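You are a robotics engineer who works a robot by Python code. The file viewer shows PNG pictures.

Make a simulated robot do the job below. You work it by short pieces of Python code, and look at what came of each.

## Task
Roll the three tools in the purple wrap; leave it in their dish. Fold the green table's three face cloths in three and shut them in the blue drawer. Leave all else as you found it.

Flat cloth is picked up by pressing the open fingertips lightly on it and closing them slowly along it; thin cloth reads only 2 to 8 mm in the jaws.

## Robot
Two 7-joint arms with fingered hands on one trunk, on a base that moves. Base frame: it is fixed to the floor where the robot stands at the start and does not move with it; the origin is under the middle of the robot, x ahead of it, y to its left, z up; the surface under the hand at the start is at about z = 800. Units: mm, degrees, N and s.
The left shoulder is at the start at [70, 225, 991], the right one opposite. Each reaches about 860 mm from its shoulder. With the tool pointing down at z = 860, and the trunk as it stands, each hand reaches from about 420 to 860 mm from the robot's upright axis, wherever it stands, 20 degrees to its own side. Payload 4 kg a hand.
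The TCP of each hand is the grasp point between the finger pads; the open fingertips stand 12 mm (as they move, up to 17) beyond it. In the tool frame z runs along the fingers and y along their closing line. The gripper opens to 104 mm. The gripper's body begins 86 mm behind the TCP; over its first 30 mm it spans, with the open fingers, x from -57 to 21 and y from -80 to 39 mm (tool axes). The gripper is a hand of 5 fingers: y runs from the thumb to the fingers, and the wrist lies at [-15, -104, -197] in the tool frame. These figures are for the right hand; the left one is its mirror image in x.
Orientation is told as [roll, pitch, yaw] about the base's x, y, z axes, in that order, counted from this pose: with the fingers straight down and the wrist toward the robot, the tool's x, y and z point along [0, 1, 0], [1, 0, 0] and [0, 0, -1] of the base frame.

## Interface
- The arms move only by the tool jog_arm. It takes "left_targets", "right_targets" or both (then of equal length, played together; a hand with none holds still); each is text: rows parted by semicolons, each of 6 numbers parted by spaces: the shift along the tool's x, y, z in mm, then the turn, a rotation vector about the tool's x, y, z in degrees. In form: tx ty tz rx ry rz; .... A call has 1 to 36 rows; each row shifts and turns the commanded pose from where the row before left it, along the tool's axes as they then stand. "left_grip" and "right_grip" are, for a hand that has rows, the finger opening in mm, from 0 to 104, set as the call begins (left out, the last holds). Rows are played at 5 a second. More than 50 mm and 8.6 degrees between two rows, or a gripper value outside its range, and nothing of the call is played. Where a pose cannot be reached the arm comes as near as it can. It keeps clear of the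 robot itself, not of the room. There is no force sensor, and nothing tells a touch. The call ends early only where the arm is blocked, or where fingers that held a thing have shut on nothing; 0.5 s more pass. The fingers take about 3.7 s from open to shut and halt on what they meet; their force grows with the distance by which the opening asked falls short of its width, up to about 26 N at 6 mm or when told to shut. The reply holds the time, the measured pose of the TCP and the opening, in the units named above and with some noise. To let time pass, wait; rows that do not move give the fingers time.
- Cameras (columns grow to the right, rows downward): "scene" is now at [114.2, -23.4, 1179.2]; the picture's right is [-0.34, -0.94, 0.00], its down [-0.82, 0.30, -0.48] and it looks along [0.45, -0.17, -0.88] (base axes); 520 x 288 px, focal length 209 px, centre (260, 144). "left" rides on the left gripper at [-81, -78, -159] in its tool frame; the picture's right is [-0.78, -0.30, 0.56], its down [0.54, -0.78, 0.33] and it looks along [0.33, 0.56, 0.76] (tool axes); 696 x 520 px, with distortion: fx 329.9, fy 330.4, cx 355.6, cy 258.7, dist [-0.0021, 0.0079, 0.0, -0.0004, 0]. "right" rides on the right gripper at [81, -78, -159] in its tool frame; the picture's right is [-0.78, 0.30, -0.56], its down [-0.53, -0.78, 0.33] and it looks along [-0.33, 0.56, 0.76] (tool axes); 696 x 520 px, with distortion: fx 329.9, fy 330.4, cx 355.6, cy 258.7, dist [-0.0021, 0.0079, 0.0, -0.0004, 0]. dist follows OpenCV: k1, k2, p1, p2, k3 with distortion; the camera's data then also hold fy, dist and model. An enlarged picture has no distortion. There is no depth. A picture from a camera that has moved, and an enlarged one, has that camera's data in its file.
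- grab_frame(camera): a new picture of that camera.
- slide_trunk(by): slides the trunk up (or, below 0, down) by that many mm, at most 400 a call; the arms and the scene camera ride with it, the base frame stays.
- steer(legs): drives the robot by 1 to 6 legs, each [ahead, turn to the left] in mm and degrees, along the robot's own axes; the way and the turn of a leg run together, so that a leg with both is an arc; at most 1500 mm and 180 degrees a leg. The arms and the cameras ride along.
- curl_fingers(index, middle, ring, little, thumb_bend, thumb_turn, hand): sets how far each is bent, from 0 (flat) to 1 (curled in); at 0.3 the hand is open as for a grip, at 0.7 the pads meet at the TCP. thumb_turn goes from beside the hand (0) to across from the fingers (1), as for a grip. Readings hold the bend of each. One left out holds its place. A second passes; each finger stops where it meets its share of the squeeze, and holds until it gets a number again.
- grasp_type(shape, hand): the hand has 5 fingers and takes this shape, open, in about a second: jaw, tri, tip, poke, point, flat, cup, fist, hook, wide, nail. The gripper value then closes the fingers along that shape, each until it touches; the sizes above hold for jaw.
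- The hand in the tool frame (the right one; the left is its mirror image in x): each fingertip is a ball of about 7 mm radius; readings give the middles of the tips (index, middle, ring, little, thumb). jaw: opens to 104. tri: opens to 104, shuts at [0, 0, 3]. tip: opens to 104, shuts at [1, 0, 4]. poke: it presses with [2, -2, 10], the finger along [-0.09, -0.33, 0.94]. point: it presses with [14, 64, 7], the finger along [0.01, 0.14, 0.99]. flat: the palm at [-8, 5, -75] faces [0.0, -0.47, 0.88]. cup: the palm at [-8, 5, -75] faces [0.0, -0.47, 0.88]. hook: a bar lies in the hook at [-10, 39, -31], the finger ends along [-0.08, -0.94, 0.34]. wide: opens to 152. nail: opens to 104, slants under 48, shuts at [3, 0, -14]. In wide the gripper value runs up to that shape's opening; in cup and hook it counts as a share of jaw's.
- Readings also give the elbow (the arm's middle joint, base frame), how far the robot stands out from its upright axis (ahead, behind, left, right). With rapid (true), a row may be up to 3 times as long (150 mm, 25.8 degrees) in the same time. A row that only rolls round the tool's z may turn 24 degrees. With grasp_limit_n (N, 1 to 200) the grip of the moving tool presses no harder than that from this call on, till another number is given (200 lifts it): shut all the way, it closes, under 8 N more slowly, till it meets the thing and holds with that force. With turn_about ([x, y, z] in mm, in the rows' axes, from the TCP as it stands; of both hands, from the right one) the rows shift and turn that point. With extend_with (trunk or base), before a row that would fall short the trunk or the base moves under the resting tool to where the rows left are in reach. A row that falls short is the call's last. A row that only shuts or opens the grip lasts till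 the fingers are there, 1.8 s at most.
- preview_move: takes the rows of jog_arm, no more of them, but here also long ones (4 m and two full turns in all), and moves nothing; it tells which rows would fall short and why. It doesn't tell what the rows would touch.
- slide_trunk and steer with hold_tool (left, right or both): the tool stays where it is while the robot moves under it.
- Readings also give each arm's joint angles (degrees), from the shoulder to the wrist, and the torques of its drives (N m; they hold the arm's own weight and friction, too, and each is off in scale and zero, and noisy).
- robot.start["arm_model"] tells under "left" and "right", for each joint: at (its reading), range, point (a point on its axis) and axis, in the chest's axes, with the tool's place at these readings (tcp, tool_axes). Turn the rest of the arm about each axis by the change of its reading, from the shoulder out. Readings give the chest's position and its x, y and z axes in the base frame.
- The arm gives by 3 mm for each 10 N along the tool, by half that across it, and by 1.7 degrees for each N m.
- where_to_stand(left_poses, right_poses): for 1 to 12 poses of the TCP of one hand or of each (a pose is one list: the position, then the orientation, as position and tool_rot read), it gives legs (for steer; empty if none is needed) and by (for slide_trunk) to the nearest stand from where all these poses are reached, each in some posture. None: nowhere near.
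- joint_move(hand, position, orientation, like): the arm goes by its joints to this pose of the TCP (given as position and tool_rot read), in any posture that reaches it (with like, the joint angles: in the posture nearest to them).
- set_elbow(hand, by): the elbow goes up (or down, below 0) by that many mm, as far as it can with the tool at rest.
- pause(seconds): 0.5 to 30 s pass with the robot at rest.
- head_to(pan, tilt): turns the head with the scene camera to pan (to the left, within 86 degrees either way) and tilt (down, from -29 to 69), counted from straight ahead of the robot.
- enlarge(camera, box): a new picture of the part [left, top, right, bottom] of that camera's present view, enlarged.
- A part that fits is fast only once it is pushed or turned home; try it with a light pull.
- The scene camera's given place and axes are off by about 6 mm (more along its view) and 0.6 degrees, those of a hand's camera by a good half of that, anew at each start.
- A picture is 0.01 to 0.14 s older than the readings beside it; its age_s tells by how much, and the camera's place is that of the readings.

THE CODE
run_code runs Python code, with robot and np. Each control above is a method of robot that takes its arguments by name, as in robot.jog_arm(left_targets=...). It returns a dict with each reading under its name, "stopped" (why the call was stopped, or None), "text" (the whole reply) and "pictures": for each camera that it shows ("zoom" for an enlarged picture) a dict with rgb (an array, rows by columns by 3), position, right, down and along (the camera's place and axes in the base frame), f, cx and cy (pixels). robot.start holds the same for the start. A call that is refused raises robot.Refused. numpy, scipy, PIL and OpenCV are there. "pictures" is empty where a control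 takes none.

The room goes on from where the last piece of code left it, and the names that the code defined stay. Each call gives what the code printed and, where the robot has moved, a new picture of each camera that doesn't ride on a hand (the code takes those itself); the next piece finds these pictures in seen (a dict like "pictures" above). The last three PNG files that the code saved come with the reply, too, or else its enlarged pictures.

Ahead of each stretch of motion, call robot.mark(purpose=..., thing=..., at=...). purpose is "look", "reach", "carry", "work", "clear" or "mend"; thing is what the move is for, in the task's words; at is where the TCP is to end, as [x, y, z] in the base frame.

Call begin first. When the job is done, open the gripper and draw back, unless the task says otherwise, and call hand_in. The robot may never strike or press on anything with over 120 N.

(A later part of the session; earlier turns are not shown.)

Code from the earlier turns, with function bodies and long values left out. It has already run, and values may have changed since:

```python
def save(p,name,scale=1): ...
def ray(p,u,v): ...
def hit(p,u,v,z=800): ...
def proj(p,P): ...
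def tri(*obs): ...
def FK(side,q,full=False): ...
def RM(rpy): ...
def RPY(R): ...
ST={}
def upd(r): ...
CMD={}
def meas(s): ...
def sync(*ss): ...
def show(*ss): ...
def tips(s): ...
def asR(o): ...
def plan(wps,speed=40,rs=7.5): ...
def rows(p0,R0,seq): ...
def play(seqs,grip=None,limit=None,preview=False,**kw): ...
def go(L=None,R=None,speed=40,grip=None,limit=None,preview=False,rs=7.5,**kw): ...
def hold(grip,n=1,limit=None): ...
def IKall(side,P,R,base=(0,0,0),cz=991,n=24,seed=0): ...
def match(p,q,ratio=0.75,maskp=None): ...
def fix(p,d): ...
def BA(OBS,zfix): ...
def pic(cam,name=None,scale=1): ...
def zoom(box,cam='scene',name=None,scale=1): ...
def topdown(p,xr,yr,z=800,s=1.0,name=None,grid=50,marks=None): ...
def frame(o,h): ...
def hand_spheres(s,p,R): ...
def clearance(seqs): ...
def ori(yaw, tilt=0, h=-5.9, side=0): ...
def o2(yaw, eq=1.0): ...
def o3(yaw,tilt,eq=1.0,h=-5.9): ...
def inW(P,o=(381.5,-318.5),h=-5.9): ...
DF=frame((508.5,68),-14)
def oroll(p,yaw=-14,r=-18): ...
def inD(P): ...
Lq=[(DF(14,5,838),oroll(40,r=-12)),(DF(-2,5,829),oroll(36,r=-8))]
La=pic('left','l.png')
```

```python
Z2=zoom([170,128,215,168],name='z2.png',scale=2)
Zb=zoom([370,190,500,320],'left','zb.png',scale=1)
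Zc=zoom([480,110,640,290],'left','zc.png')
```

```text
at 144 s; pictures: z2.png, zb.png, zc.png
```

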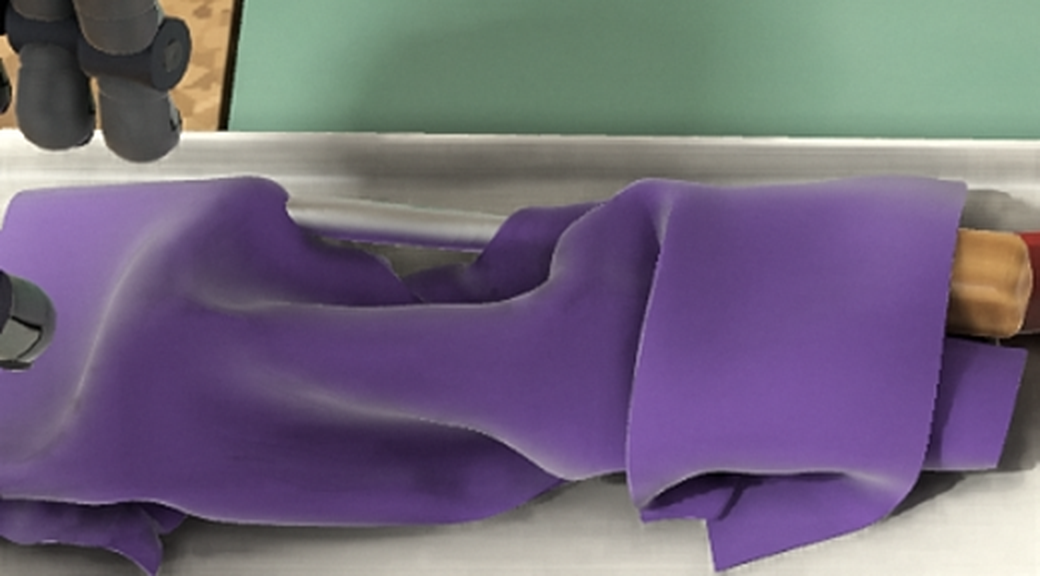

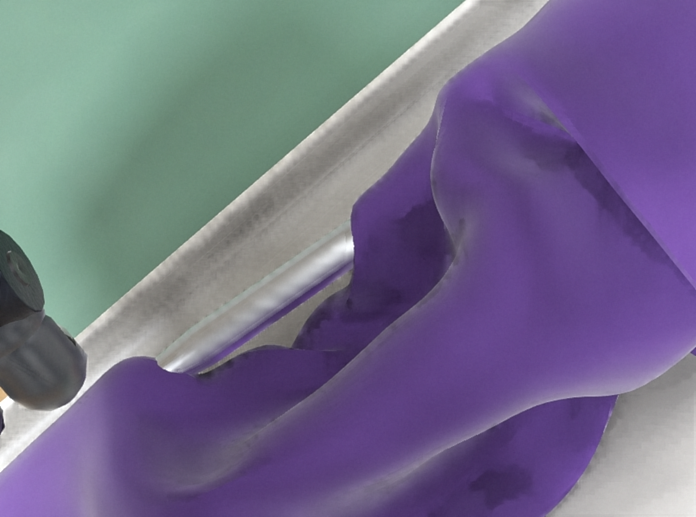

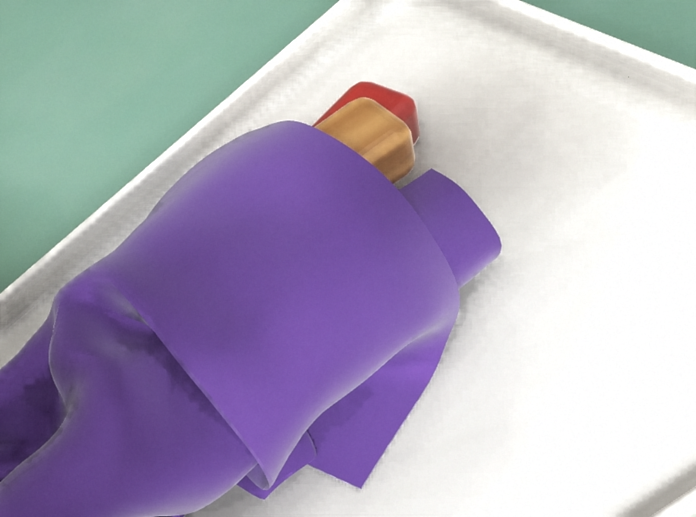

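```python
Zs=zoom([140,130,245,180],name='z.png',scale=2)
Zb=zoom([340,330,460,420],'left','zb.png')
topdown(La,(440,600),(-80,210),808,3.6,'t.png',grid=20)
```

```text
at 144 s; pictures: z.png, zb.png, t.png
```

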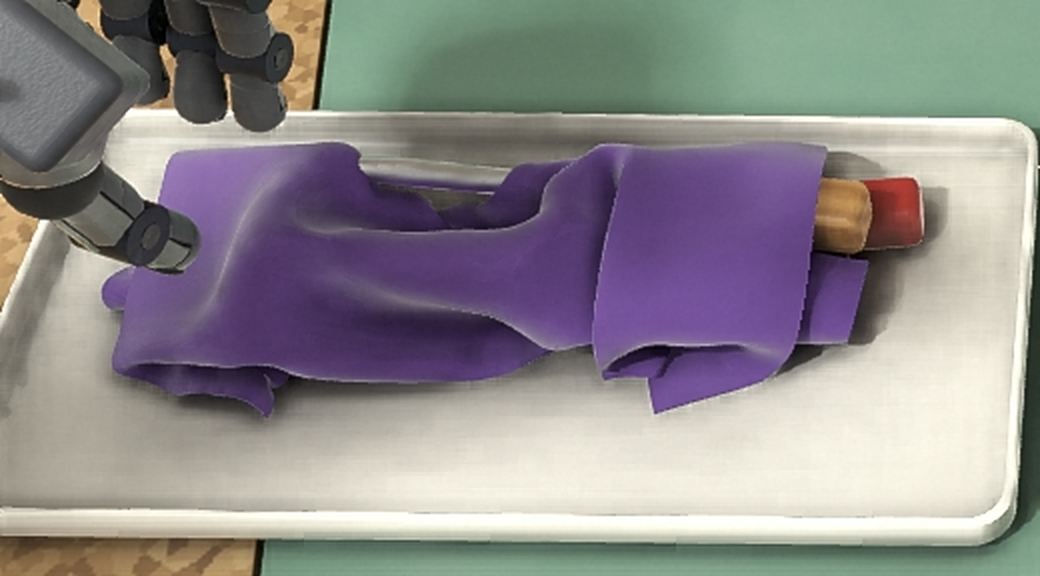

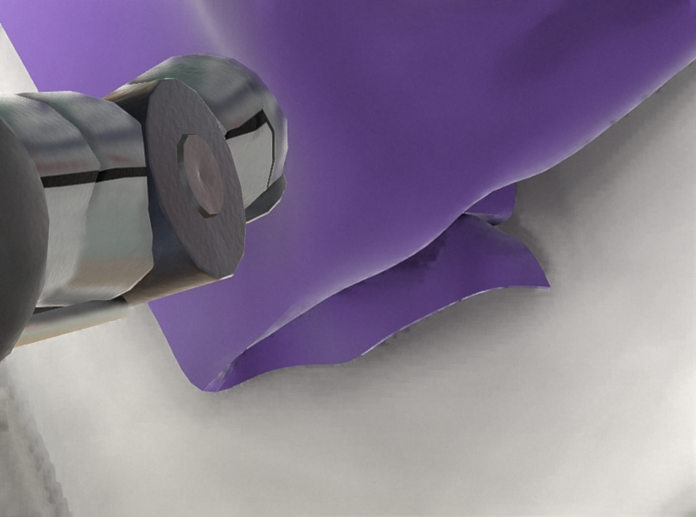

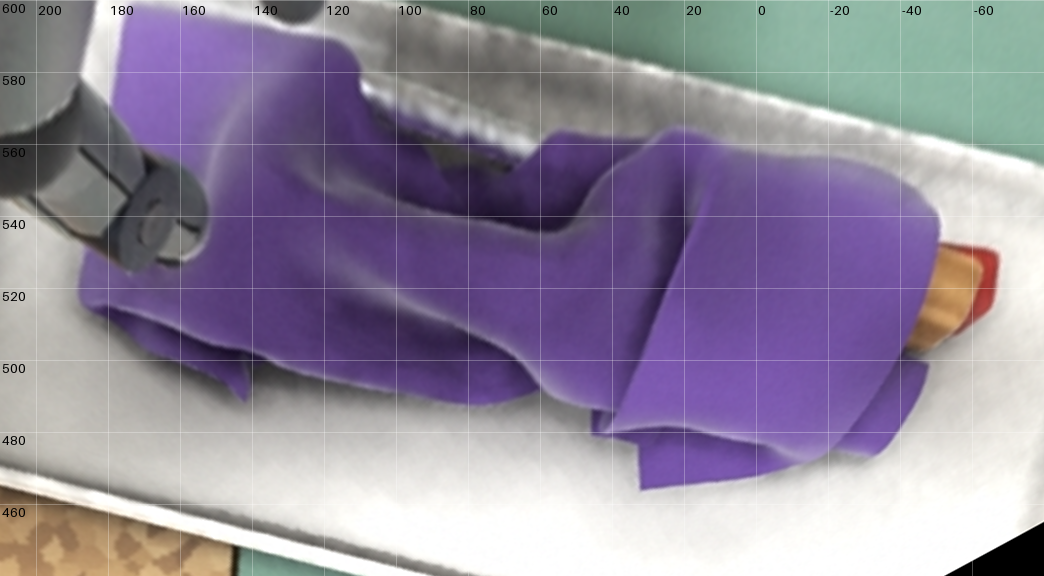

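```python
for nm,a,b in [('L corner',(435.5,380),(268,418)),('L fold apex',(376,398),(114,370)),('R corner',(564,280),(654,414)),('R pleat',(531,283),(605,379)),('inner tube R near',(600,209),(850,343)),('inner tube R far',(590,169),(868,261)),('red end',(575,141),(922,200)),('wood end',(575,150),(868,205)),('rod L',(400,281),(361,165)),('rod R',(436,251),(507,180))]:
    X,e=tri((La,*a),(Zs,b[0]/2,b[1]/2)); print(nm,inD(X),e)
print('R fold apex',inD(hit(Zs,785/2,368/2,815)),'inner tube L',inD(hit(Zs,103/2,292/2,812)))
```

```text
L corner [-38.9  66.2 810.6] [0.3, 0.3]
L fold apex [-24.4 114.6 813.9] [0.5, 0.5]
R corner [-34.  -45.9 805.6] [0.4, 0.4]
R pleat [-22.8 -29.6 807.2] [0.3, 0.3]
inner tube R near [  -4.9 -100.1  798.1] [1.1, 1.1]
inner tube R far [   8.7 -107.8  824.3] [0.0, 0.0]
red end [  36.3 -121.6  819.9] [0.5, 0.5]
wood end [  20.3 -108.1  836.9] [0.3, 0.3]
rod L [ 12.5  35.6 863.9] [1.3, 1.3]
rod R [ 33.1   5.  832.5] [0.3, 0.3]
R fold apex [-24. -85. 815.] inner tube L [  5.1 128.8 812. ]
at 144 s; pictures: none, as the robot has not moved
```

```python
gl=DF(-27,90,814); gr=DF(-25,-62,814)
oLd=o2(-55,0.8); oRd=o2(10,0.8)
Lq=[(DF(-22,80,890),o2(-35,0)),(DF(-26,88,868),o2(-50,0.8)),(gl+[0,0,32],oLd)]
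Rq=[([500,-220,930],[0,0,-12]),(gr+[0,-25,65],o2(7,0.8)),(gr+[0,0,32],oRd)]
sq=plan({'left':Lq,'right':Rq},[45,40,18]); print(clearance(sq))
play(sq,preview=True)
for q,e in IKall('right',gr,oRd,ST['robot x, y, heading'],1137,n=20): print(q,e)
```

```text
[298, 264, 231, 199, 166, 131, 97, 70, 51, 43, 38, 38]
12 rows: every row is in reach
left fingertips at the last pose, as now bent (base frame): [[512.0, 140.0, 842.0], [526.0, 150.0, 842.0], [540.0, 159.0, 846.0], [554.0, 166.0, 858.0], [492.0, 181.0, 842.0]]
right fingertips at the last pose, as now bent (base frame): [[494.0, 24.0, 842.0], [497.0, 7.0, 842.0], [501.0, -10.0, 846.0], [505.0, -24.0, 858.0], [444.0, 9.0, 842.0]]
[ 21. -21. -46.  94. -11. -87.  18.] [ 134. -159.  858.]
[ 47.  -5. -72.  94.  16. -86.  50.] [ 224. -281.  920.]
[ 59.  -2. -83.  94.  26. -81.  62.] [ 256. -307.  970.]
[ 68.  -1. -91.  94.  32. -76.  70.] [ 274. -317. 1012.]
[  72.   -2.  -95.   94. -145.   74. -106.] [ 282. -318. 1033.]
[  80.   -3. -103.   94. -139.   69.  -99.] [ 295. -314. 1076.]
[  84.   -4. -107.   94.   43.  -66.   84.] [ 298. -310. 1095.]
[  99.  -11. -121.   94. -128.   53.  -81.] [ 304. -273. 1178.]
[ 103.  -13. -125.   94.   53.  -49.  102.] [ 303. -260. 1196.]
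at 144 s; pictures: scene
```

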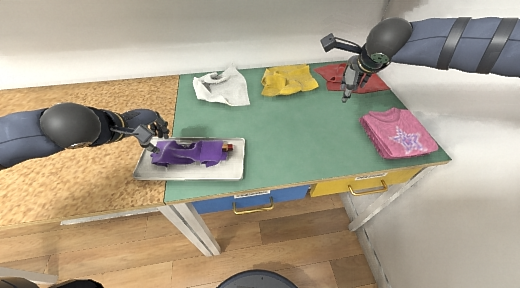

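```python
robot.mark(purpose='mend',thing='purple wrap, to unwind it',at=list(gl))
play(sq,grip={'left':32,'right':26})
show()
La=pic('left','l.png'); Ra=pic('right','r.png')
mk=np.r_[tips('left'),tips('right')]
Zs=zoom([140,125,245,185])
topdown(Zs,(420,600),(-80,210),810,3.6,'t.png',grid=20,marks=mk)
```

```text
left pos [504.5 162.2 845.2] rot [-0.1, -0.9, -54.9] err [ 0.4  0.3 -0.8] w 29.3 elbow [263.0, 485.0, 1133.0] q [96.5, 88.4, -115.9, 120.8, 81.7, -35.4, -2.7]
right pos [470.4  13.9 845.5] rot [0.2, -0.8, 9.7] err [ 1.2  0.  -0.5] w 25.0 elbow [299.0, -311.0, 1125.0] q [88.6, -4.0, -105.9, 95.5, -132.3, 65.9, -95.3]
t 146.8 stopped None
at 147 s; pictures: scene, l.png, r.png, t.png
```

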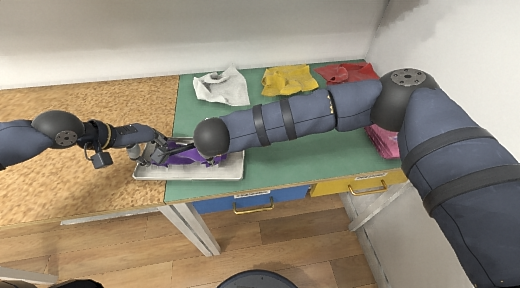

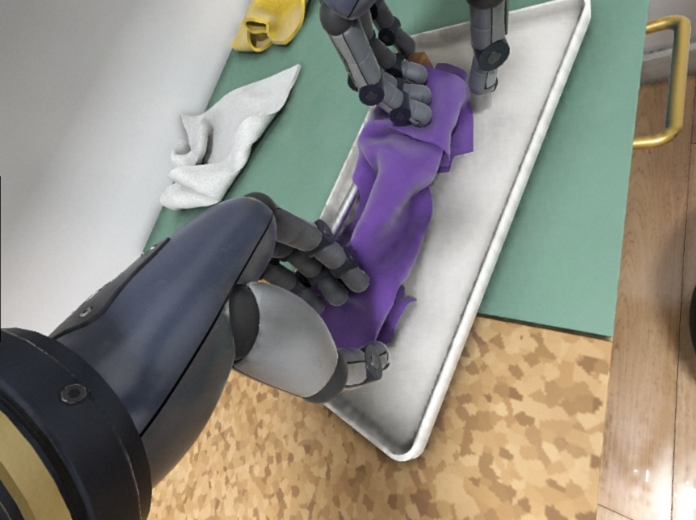

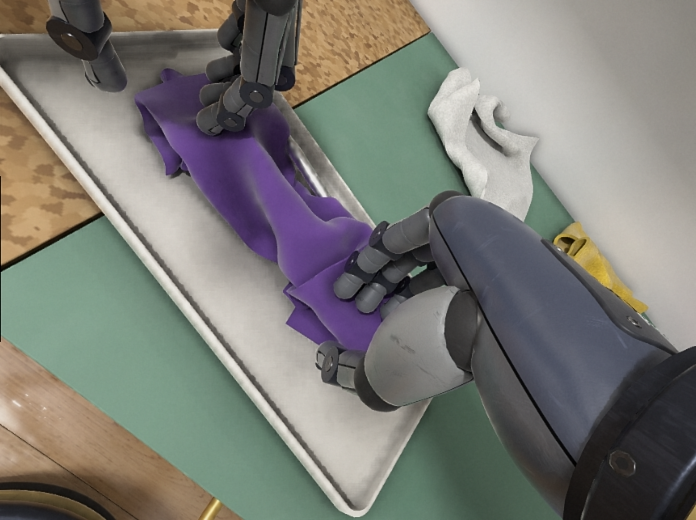

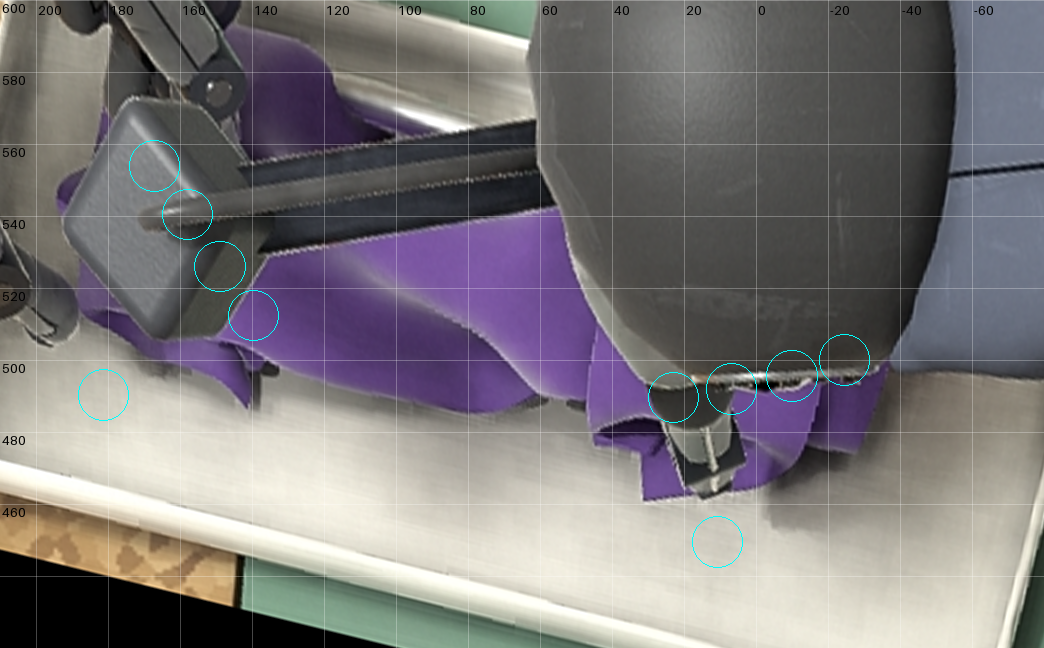

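```python
gl=np.array([506,161,815]); gr=np.array([462,15,815])
go(L=[(gl+[0,0,14],oLd),(gl,oLd)],R=[(gr+[0,0,14],oRd),(gr,oRd)],speed=[8,5])
show()
play({'left':[CMD['left']]*8,'right':[CMD['right']]*8},grip={'left':0,'right':0},limit=14)
show(); print(ST['left_fingertips'],ST['right_fingertips'])
La=pic('left','l.png'); Ra=pic('right','r.png')
```

```text
left pos [505.5 161.5 817.3] rot [0.0, -1.2, -54.8] err [-0.5  0.5  2.3] w 29.5 elbow [273.0, 479.0, 1132.0] q [92.9, 86.3, -118.0, 118.6, 78.2, -29.9, -1.0]
right pos [462.4  15.2 817.3] rot [0.0, -1.4, 9.7] err [0.4 0.2 2.3] w 25.6 elbow [287.0, -317.0, 1059.0] q [76.5, -2.2, -100.0, 95.4, -142.5, 71.8, -100.4]
t 148.5 stopped None
left pos [505.3 160.  817.3] rot [-0.1, -1.1, -54.9] err [-0.7 -1.   2.3] w 0.0 elbow [275.0, 479.0, 1132.0] q [92.9, 86.1, -117.9, 118.6, 78.4, -30.0, -1.0]
right pos [462.7  14.8 817.1] rot [0.2, -1.1, 9.7] err [ 0.7 -0.2  2.1] w 0.0 elbow [287.0, -317.0, 1059.0] q [76.5, -2.2, -99.9, 95.2, -142.0, 71.6, -100.8]
t 151.8 stopped None
[[-4.3, 4.6, 4.4], [11.7, 3.5, 4.0], [26.3, 0.1, -0.2], [42.7, 1.6, -12.7], [0.6, -7.8, 3.8]] [[2.6, 3.8, 4.1], [-11.0, 1.2, 3.4], [-27.4, 0.0, 0.1], [-43.8, 0.9, -12.1], [-0.9, -4.3, 4.3]]
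at 152 s; pictures: scene, l.png, r.png
```

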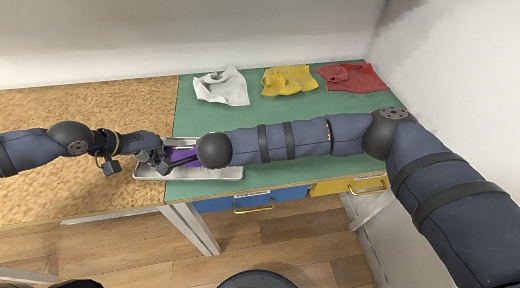

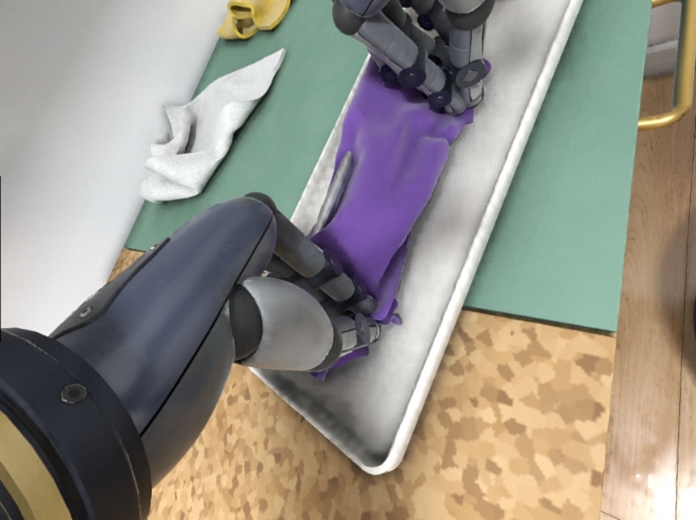

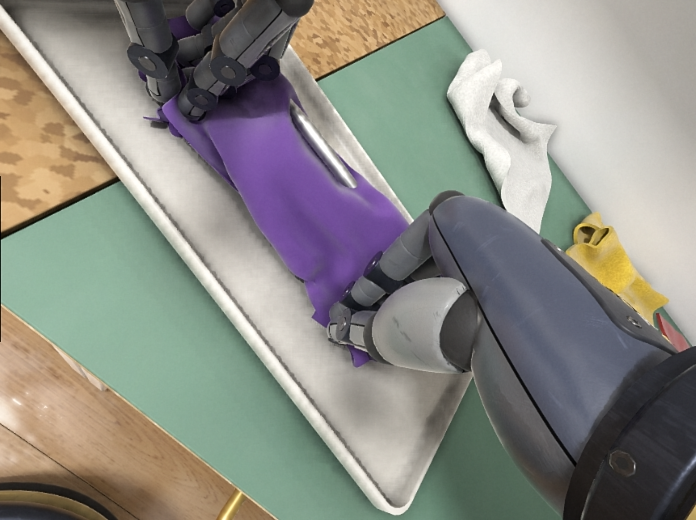

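```python
go(L=[(DF(-24,92,835),oLd),(DF(-5,98,885),oLd)],R=[(DF(-28,-64,832),oRd),(DF(-8,-62,875),oRd)],speed=10)
show()
La=pic('left','l.png'); Ra=pic('right','r.png')
Zs=zoom([130,105,270,195],name='z.png',scale=2)
```

```text
left pos [527.5 164.4 884.9] rot [-0.1, -0.9, -54.9] err [ 0.1  0.1 -0.1] w 0.0 elbow [267.0, 483.0, 1137.0] q [99.0, 87.7, -110.3, 117.9, 89.4, -42.1, -7.0]
right pos [486.4   9.9 874.6] rot [0.1, -0.7, 10.1] err [ 0.7  0.1 -0.4] w 0.0 elbow [291.0, -320.0, 1077.0] q [79.3, -1.8, -91.5, 93.8, -136.1, 75.2, -109.0]
t 153.9 stopped None
at 154 s; pictures: scene, l.png, r.png, z.png
```

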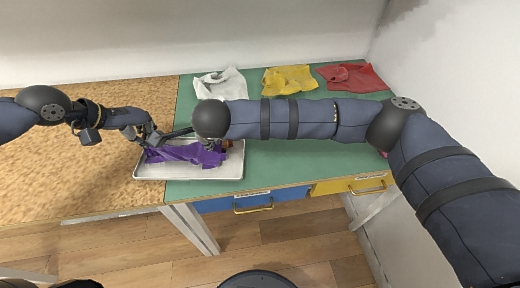

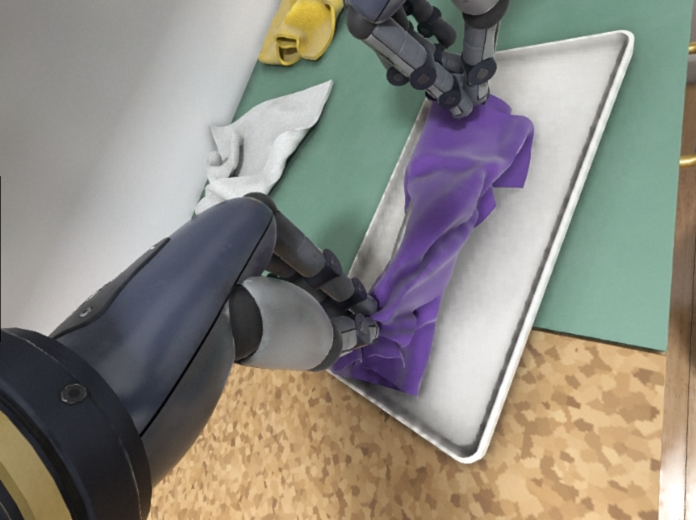

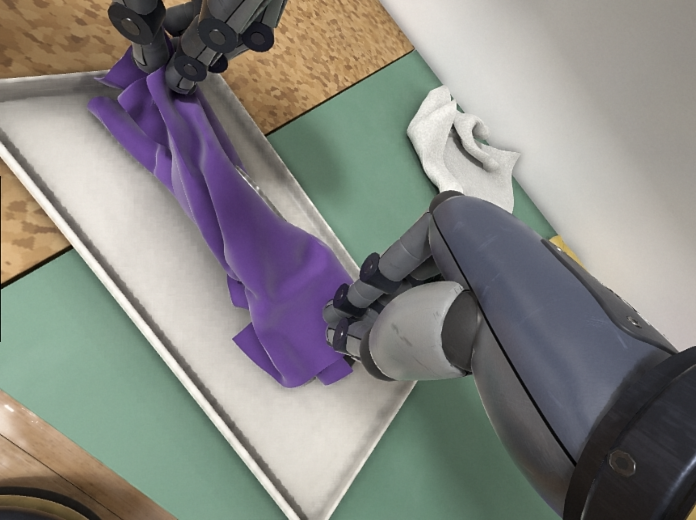

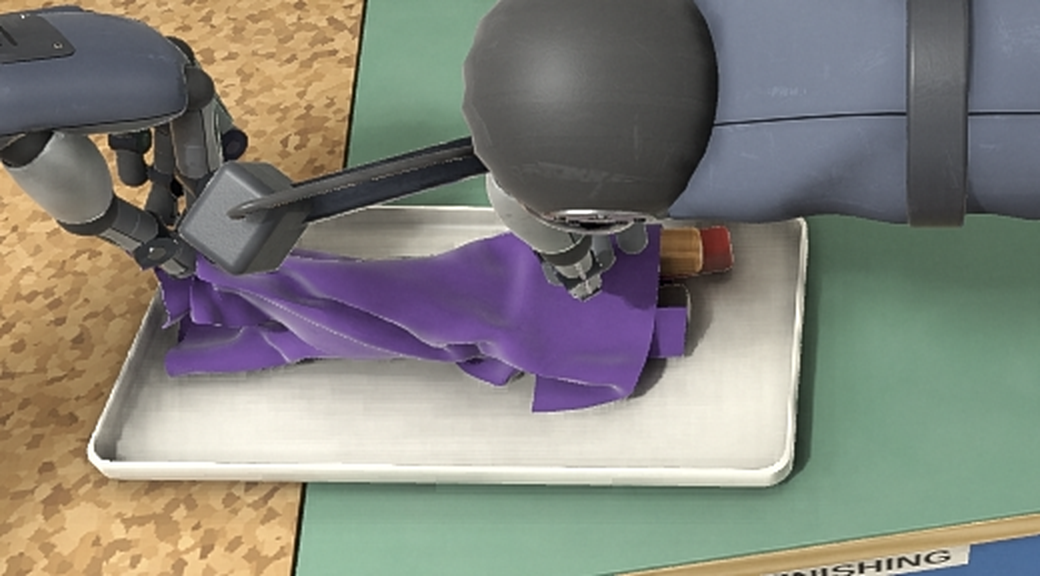

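```python
go(L=[(DF(15,100,925),oLd),(DF(35,95,965),oLd)],R=[(DF(-20,-90,895),o2(5,0.8)),(DF(-25,-110,905),o2(0,0.8))],speed=12,grip={'right':40})
show()
La=pic('left','l.png'); Ra=pic('right','r.png')
Zs=zoom([130,95,270,195],name='z.png',scale=2)
```

```text
left pos [565.9 152.2 964.9] rot [-0.1, -0.9, -54.9] err [ 0.5  0.5 -0.1] w 0.0 elbow [295.0, 467.0, 1156.0] q [111.2, 81.7, -109.2, 110.9, 98.6, -53.0, -8.4]
right pos [458.7 -32.9 904.7] rot [0.1, -1.0, 0.2] err [ 1.1 -0.2 -0.3] w 38.5 elbow [283.0, -352.0, 1090.0] q [81.6, 3.8, -89.2, 104.7, -135.6, 86.2, -98.6]
t 158.3 stopped None
at 159 s; pictures: scene, l.png, r.png, z.png
```

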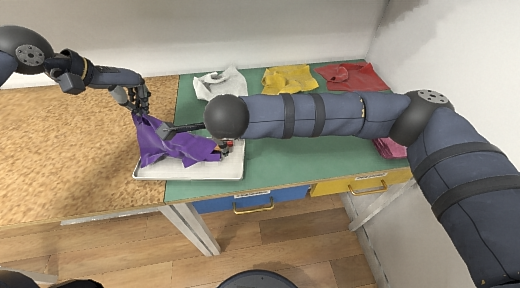

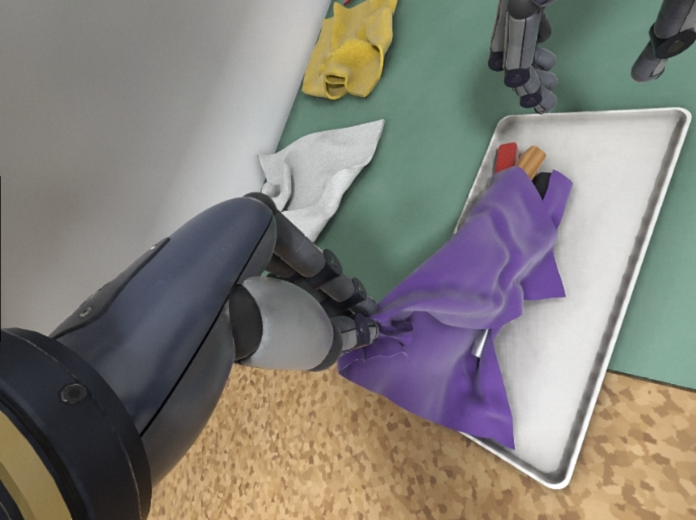

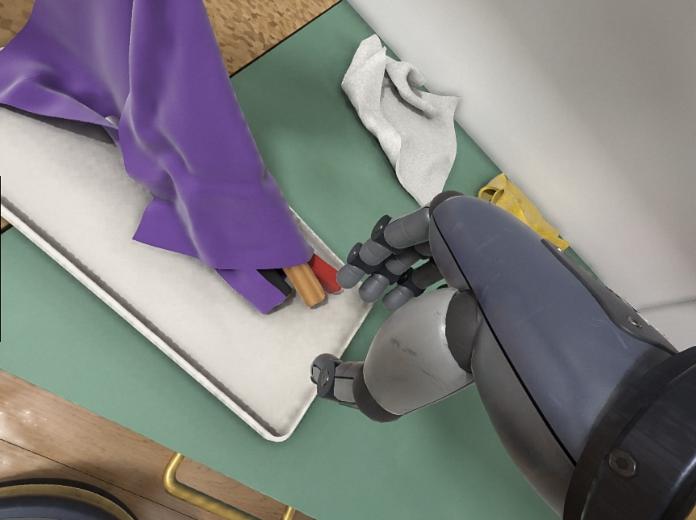

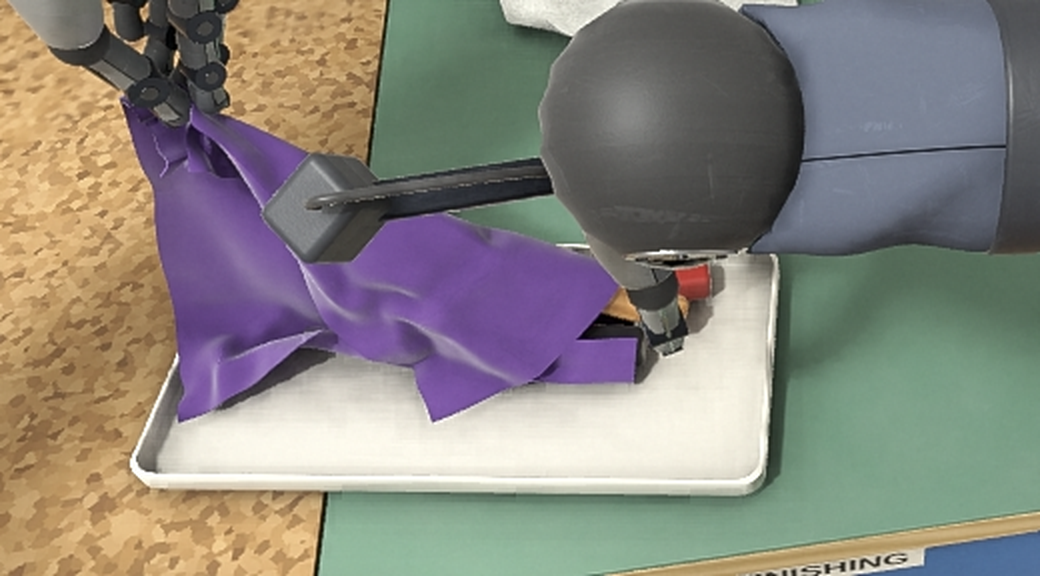

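```python
X,e=tri((La,566,297),(Ra,132.5,240),(Zs,435/2,421/2)); print('corner',X,inD(X),e)
X,e=tri((La,524,300),(Ra,158,198),(Zs,415/2,366/2)); print('edge L',X,inD(X),e)
X,e=tri((La,553,250),(Ra,216,268),(Zs,540/2,375/2)); print('edge R',X,inD(X),e)
X,e=tri((La,514,448),(Zs,181/2,421/2)); print('inner L corner',X,inD(X),e)
Zc=zoom([90,130,350,330],'right','zc.png')
```

```text
corner [477.2  92.1 804.8] [-36.2  15.8 804.8] [0.5, 1.0, 0.5]
edge L [508.5  98.3 813. ] [ -7.3  29.4 813. ] [1.3, 1.8, 0.9]
edge R [493.4  40.3 796.5] [ -8.  -30.5 796.5] [6.8, 3.6, 5.4]
inner L corner [507.9 217.1 806.3] [-36.7 144.5 806.3] [0.5, 0.5]
at 159 s; pictures: zc.png
```

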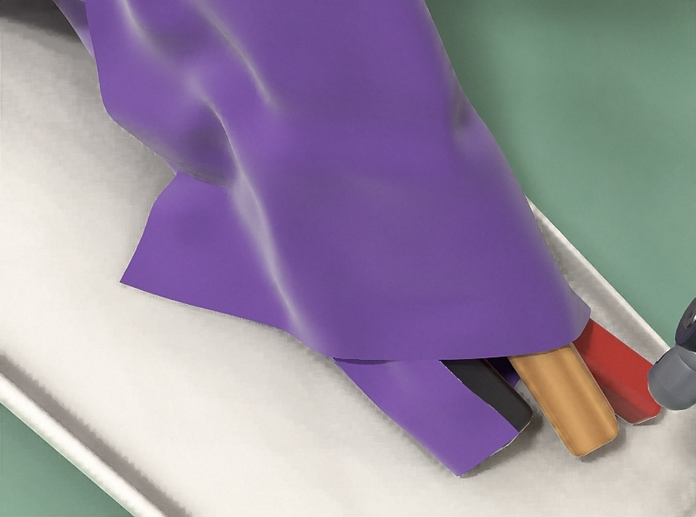

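```python
go(L=[(DF(25,80,1030),oLd)],speed=11)
show('left')
La=pic('left','l.png'); Ra=pic('right','r.png')
Zs=zoom([110,75,270,195],name='z.png',scale=2)
```

```text
left pos [ 552.4  139.7 1029.9] rot [-0.1, -0.9, -55.0] err [ 0.3  0.1 -0.1] w 0.0 elbow [299.0, 464.0, 1167.0] q [116.0, 80.3, -102.8, 112.3, 101.1, -62.4, -3.4]
t 160.3 stopped None
at 161 s; pictures: scene, l.png, r.png, z.png
```

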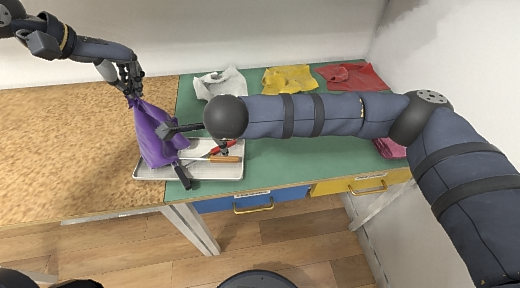

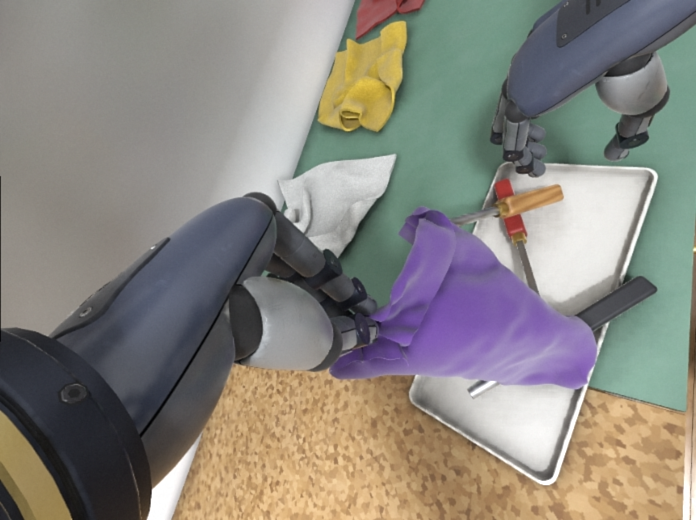

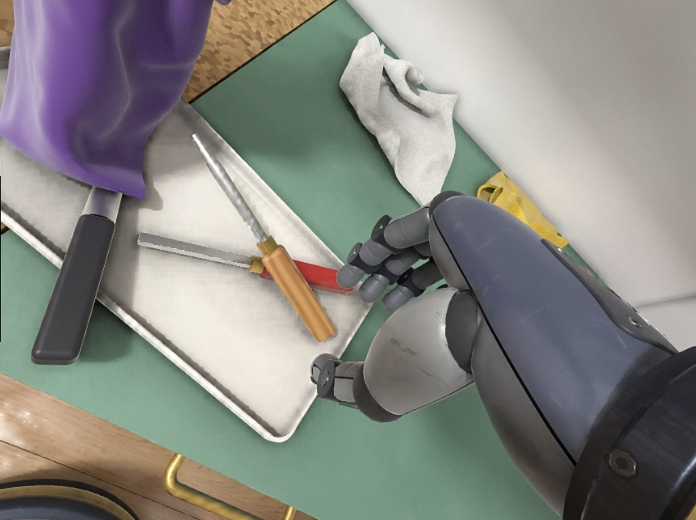

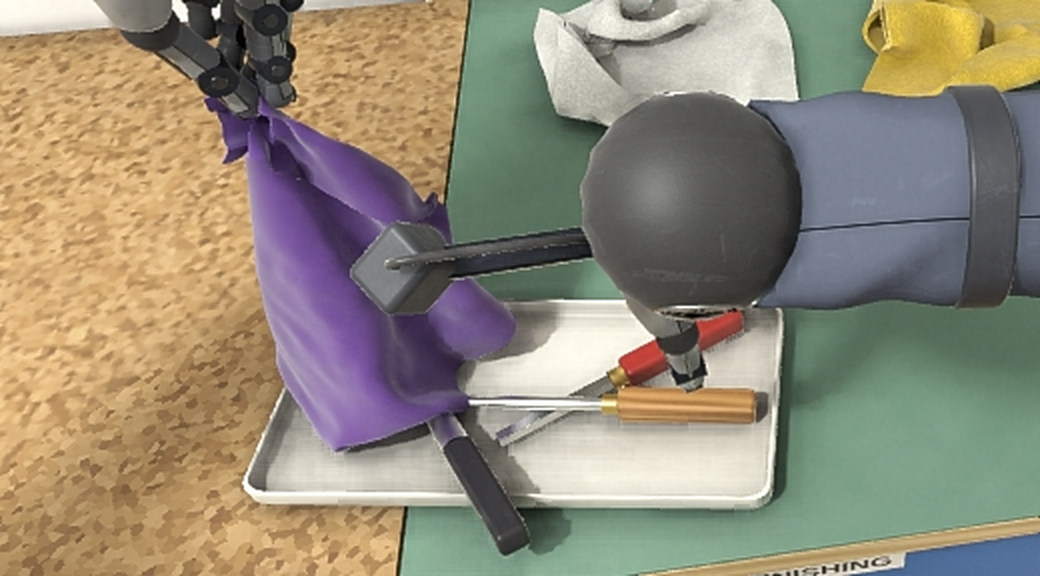

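```python
r=upd(robot.pause(seconds=0.8))
La=pic('left','l.png'); Ra=pic('right','r.png')
Zs=zoom([110,75,270,205],name='z.png',scale=2)
```

```text
at 164 s; pictures: scene, l.png, r.png, z.png
```

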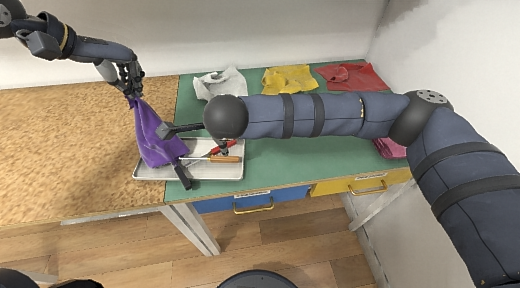

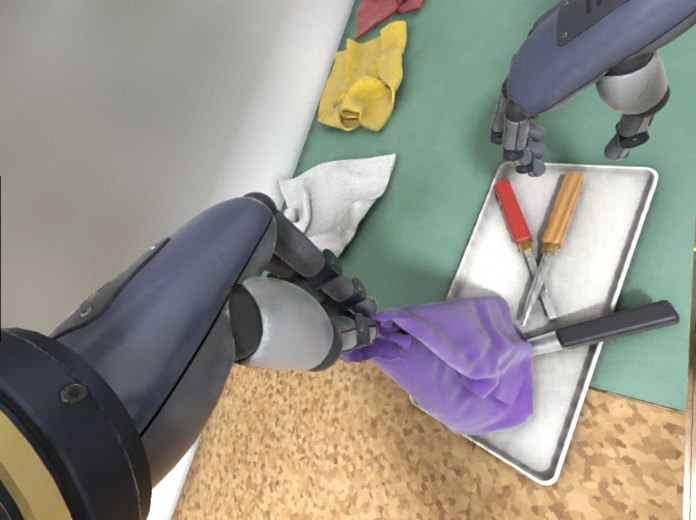

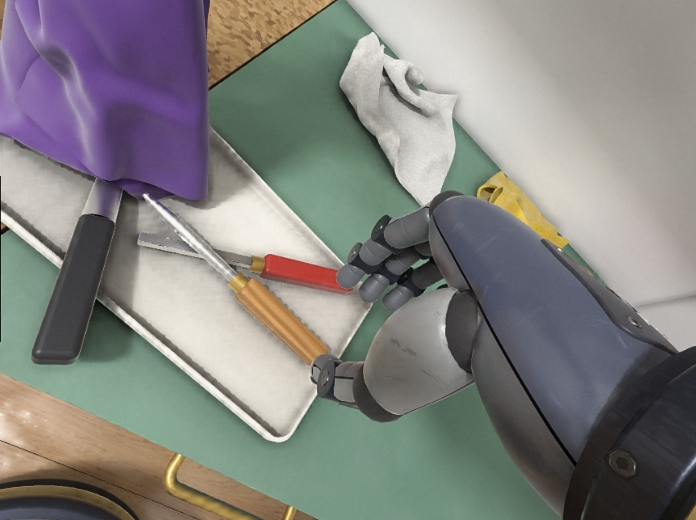

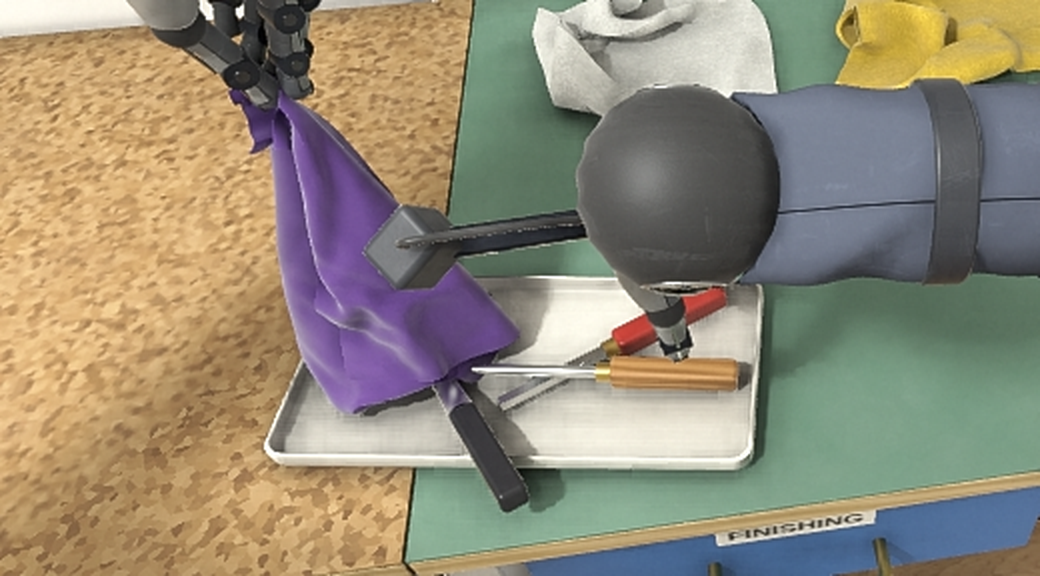

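```python
oLh=RM([0,-35,-55])
go(L=[(DF(25,85,1090),RM([0,-15,-55])),(DF(25,80,1170),oLh)],R=[([445,-120,930],o2(0,0)),([440,-260,950],o2(0,0))],speed=[14,20])
show()
Ra=pic('right','r.png')
Zs=zoom([110,55,270,205],name='z.png',scale=2)
```

```text
left pos [ 552.8  140.  1169.6] rot [0.2, -35.0, -55.0] err [ 0.7  0.4 -0.4] w 0.0 elbow [238.0, 495.0, 1137.0] q [119.7, 93.3, -92.7, 116.1, 114.8, -43.9, -13.3]
right pos [ 440.3 -260.6  950. ] rot [-0.1, 0.0, -0.2] err [ 0.3 -0.6 -0. ] w 38.5 elbow [149.0, -521.0, 1117.0] q [84.8, 42.1, -82.0, 118.5, -122.6, 75.7, -120.9]
t 168.1 stopped None
at 168 s; pictures: scene, r.png, z.png
```

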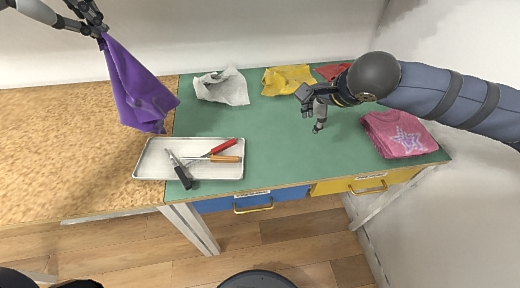

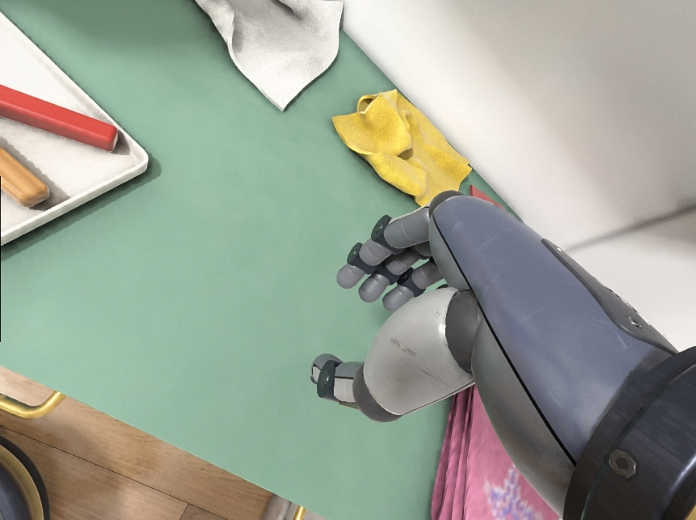

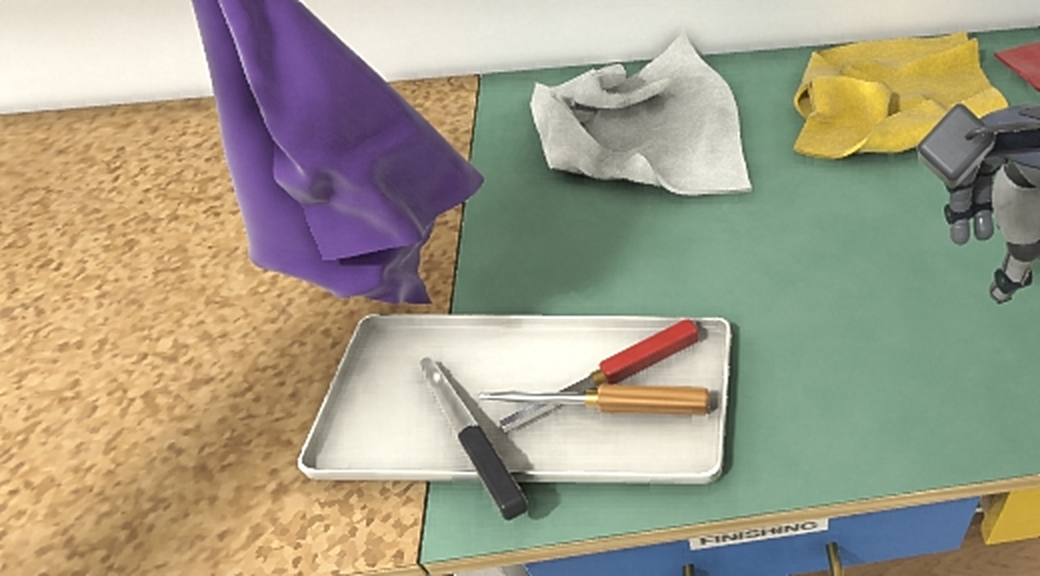

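```python
S_a=zoom([90,20,250,150]); pL_a=meas('left')[0].copy()
def axes(z,y):
    z=np.array(z,float);z/=np.linalg.norm(z); y=np.array(y,float); y-=z*(y@z); y/=np.linalg.norm(y); return np.array([np.cross(y,z),y,z]).T
oRs=axes([0.25,0.8,-0.55],[0.95,-0.3,0])
print(RPY(oRs))
Lq=[([560,-10,1168],oLh),([570,-130,1160],oLh)]
Rq=[([460,-300,955],RM([25,0,-5])),([480,-330,960],oRs)]
sq=plan({'left':Lq,'right':Rq},22); print(clearance(sq))
play(sq,preview=True)
for q,e in IKall('right',[500,-170,950],oRs,ST['robot x, y, heading'],1137,n=20): print(q,e)
```

```text
[ 56.7   0.1 -17.4]
[318, 311, 305, 298, 292, 286, 281, 279, 279, 278, 277, 274, 261]
13 rows: every row is in reach
left fingertips at the last pose, as now bent (base frame): [[572.0, -138.0, 1158.0], [583.0, -128.0, 1158.0], [593.0, -114.0, 1159.0], [603.0, -101.0, 1170.0], [569.0, -126.0, 1152.0]]
right fingertips at the last pose, as now bent (base frame): [[508.0, -332.0, 963.0], [505.0, -341.0, 948.0], [503.0, -352.0, 937.0], [498.0, -371.0, 930.0], [454.0, -319.0, 958.0]]
[ 21. -21.   3. 113.  26. -90.  25.] [ 139. -174.  857.]
[ 38.  30. -42. 113.  48. -53.  73.] [ 108. -452.  917.]
[ 39.  31. -43. 113.  48. -52.  74.] [ 108. -457.  923.]
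[  59.   42.  -68.  113. -134.   37.  -86.] [ 120. -511. 1009.]
[  60.   42.  -70.  113. -134.   36.  -85.] [ 121. -513. 1014.]
[ 69.  44. -82. 113.  42. -31. 105.] [ 129. -523. 1052.]
[  74.   44.  -87.  113. -140.   29.  -70.] [ 132. -526. 1068.]
[ 104.   38. -125.  113.   -1.  -19.  170.] [ 166. -508. 1192.]
at 168 s; pictures: scene, 282_zoom.png
```

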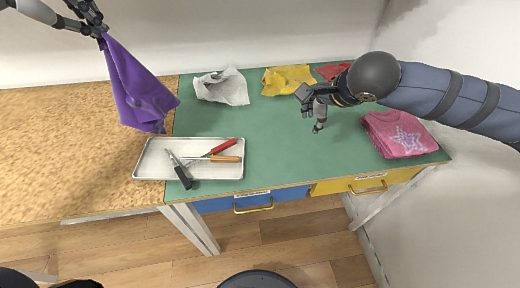

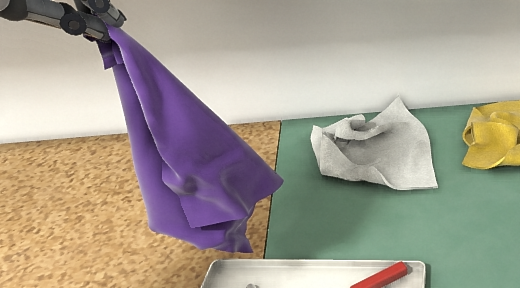

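```python
robot.mark(purpose='mend',thing='purple wrap, to spread it again',at=[570,-130,1160])
play(sq)
upd(robot.pause(seconds=0.6)); show()
La=pic('left','l.png'); Ra=pic('right','r.png')
Zs=zoom([170,10,380,170],name='z.png',scale=2)
```

```text
left pos [ 570.9 -129.8 1159.6] rot [0.1, -34.9, -55.0] err [ 0.9  0.2 -0.4] w 0.0 elbow [400.0, 343.0, 1234.0] q [115.6, 50.4, -99.0, 112.2, 60.8, -33.7, 51.4]
right pos [ 481.2 -330.4  959.5] rot [56.8, -0.1, -17.7] err [ 1.2 -0.4 -0.5] w 38.5 elbow [32.0, -556.0, 1058.0] q [60.5, 60.6, -67.0, 104.0, -85.9, 27.7, -132.1]
t 172.1 stopped None
at 173 s; pictures: scene, l.png, r.png, z.png
```

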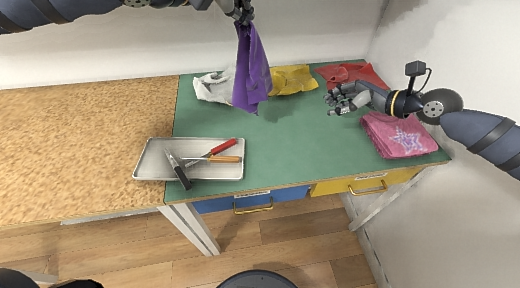

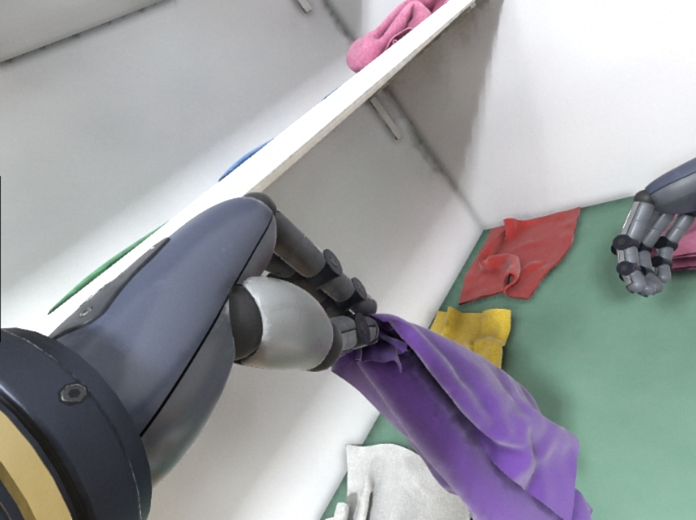

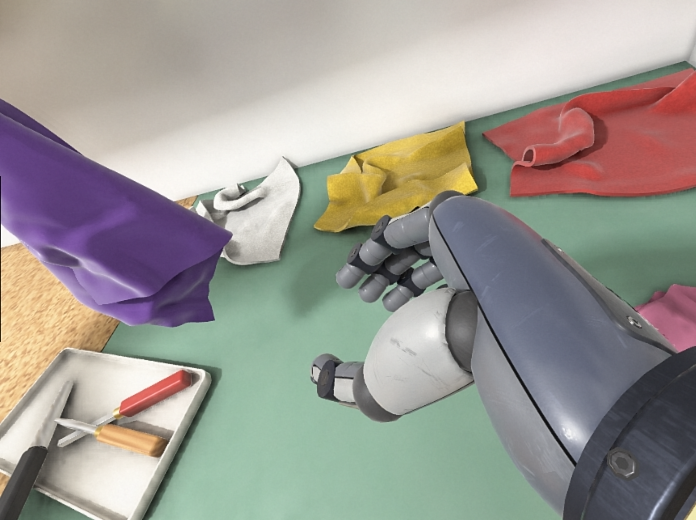

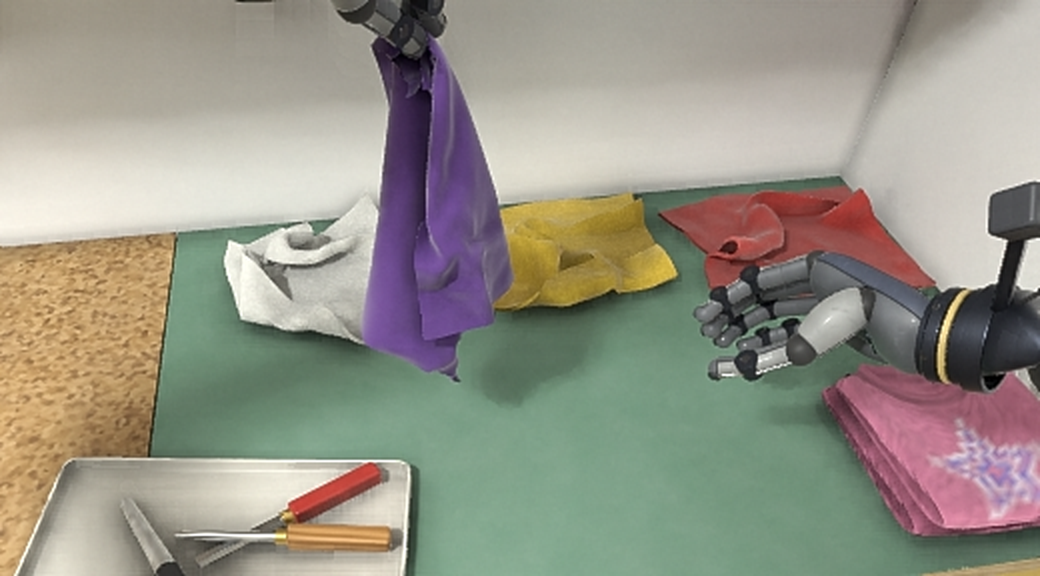

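```python
Sa2=dict(S_a); Sa2['position']=S_a['position']+(meas('left')[0]-pL_a)
Z2=zoom([230,75,290,125],name='z2.png',scale=2)
Zc=zoom([20,200,260,360],'right','zc.png')
print('corner',tri((Sa2,188,227),(Zs,422/2,338/2)))
print('bottom',tri((Sa2,252,252),(Zs,459/2,381/2)), tri((Ra,214,320),(Zs,459/2,381/2)))
X=tri((Sa2,188,227),(Zs,422/2,338/2))[0]; print(proj(Ra,X),proj(Zc,X))
```

```text
corner (array([ 531.3, -115. ,  965.4]), [0.8, 0.8])
bottom (array([ 564.2, -151.2,  880.4]), [0.6, 0.6]) (array([ 562.9, -151.2,  880.3]), [1.6, 1.6])
[[ 97.6 307.3]] [[222.  337.7]]
at 175 s; pictures: z2.png, zc.png
```

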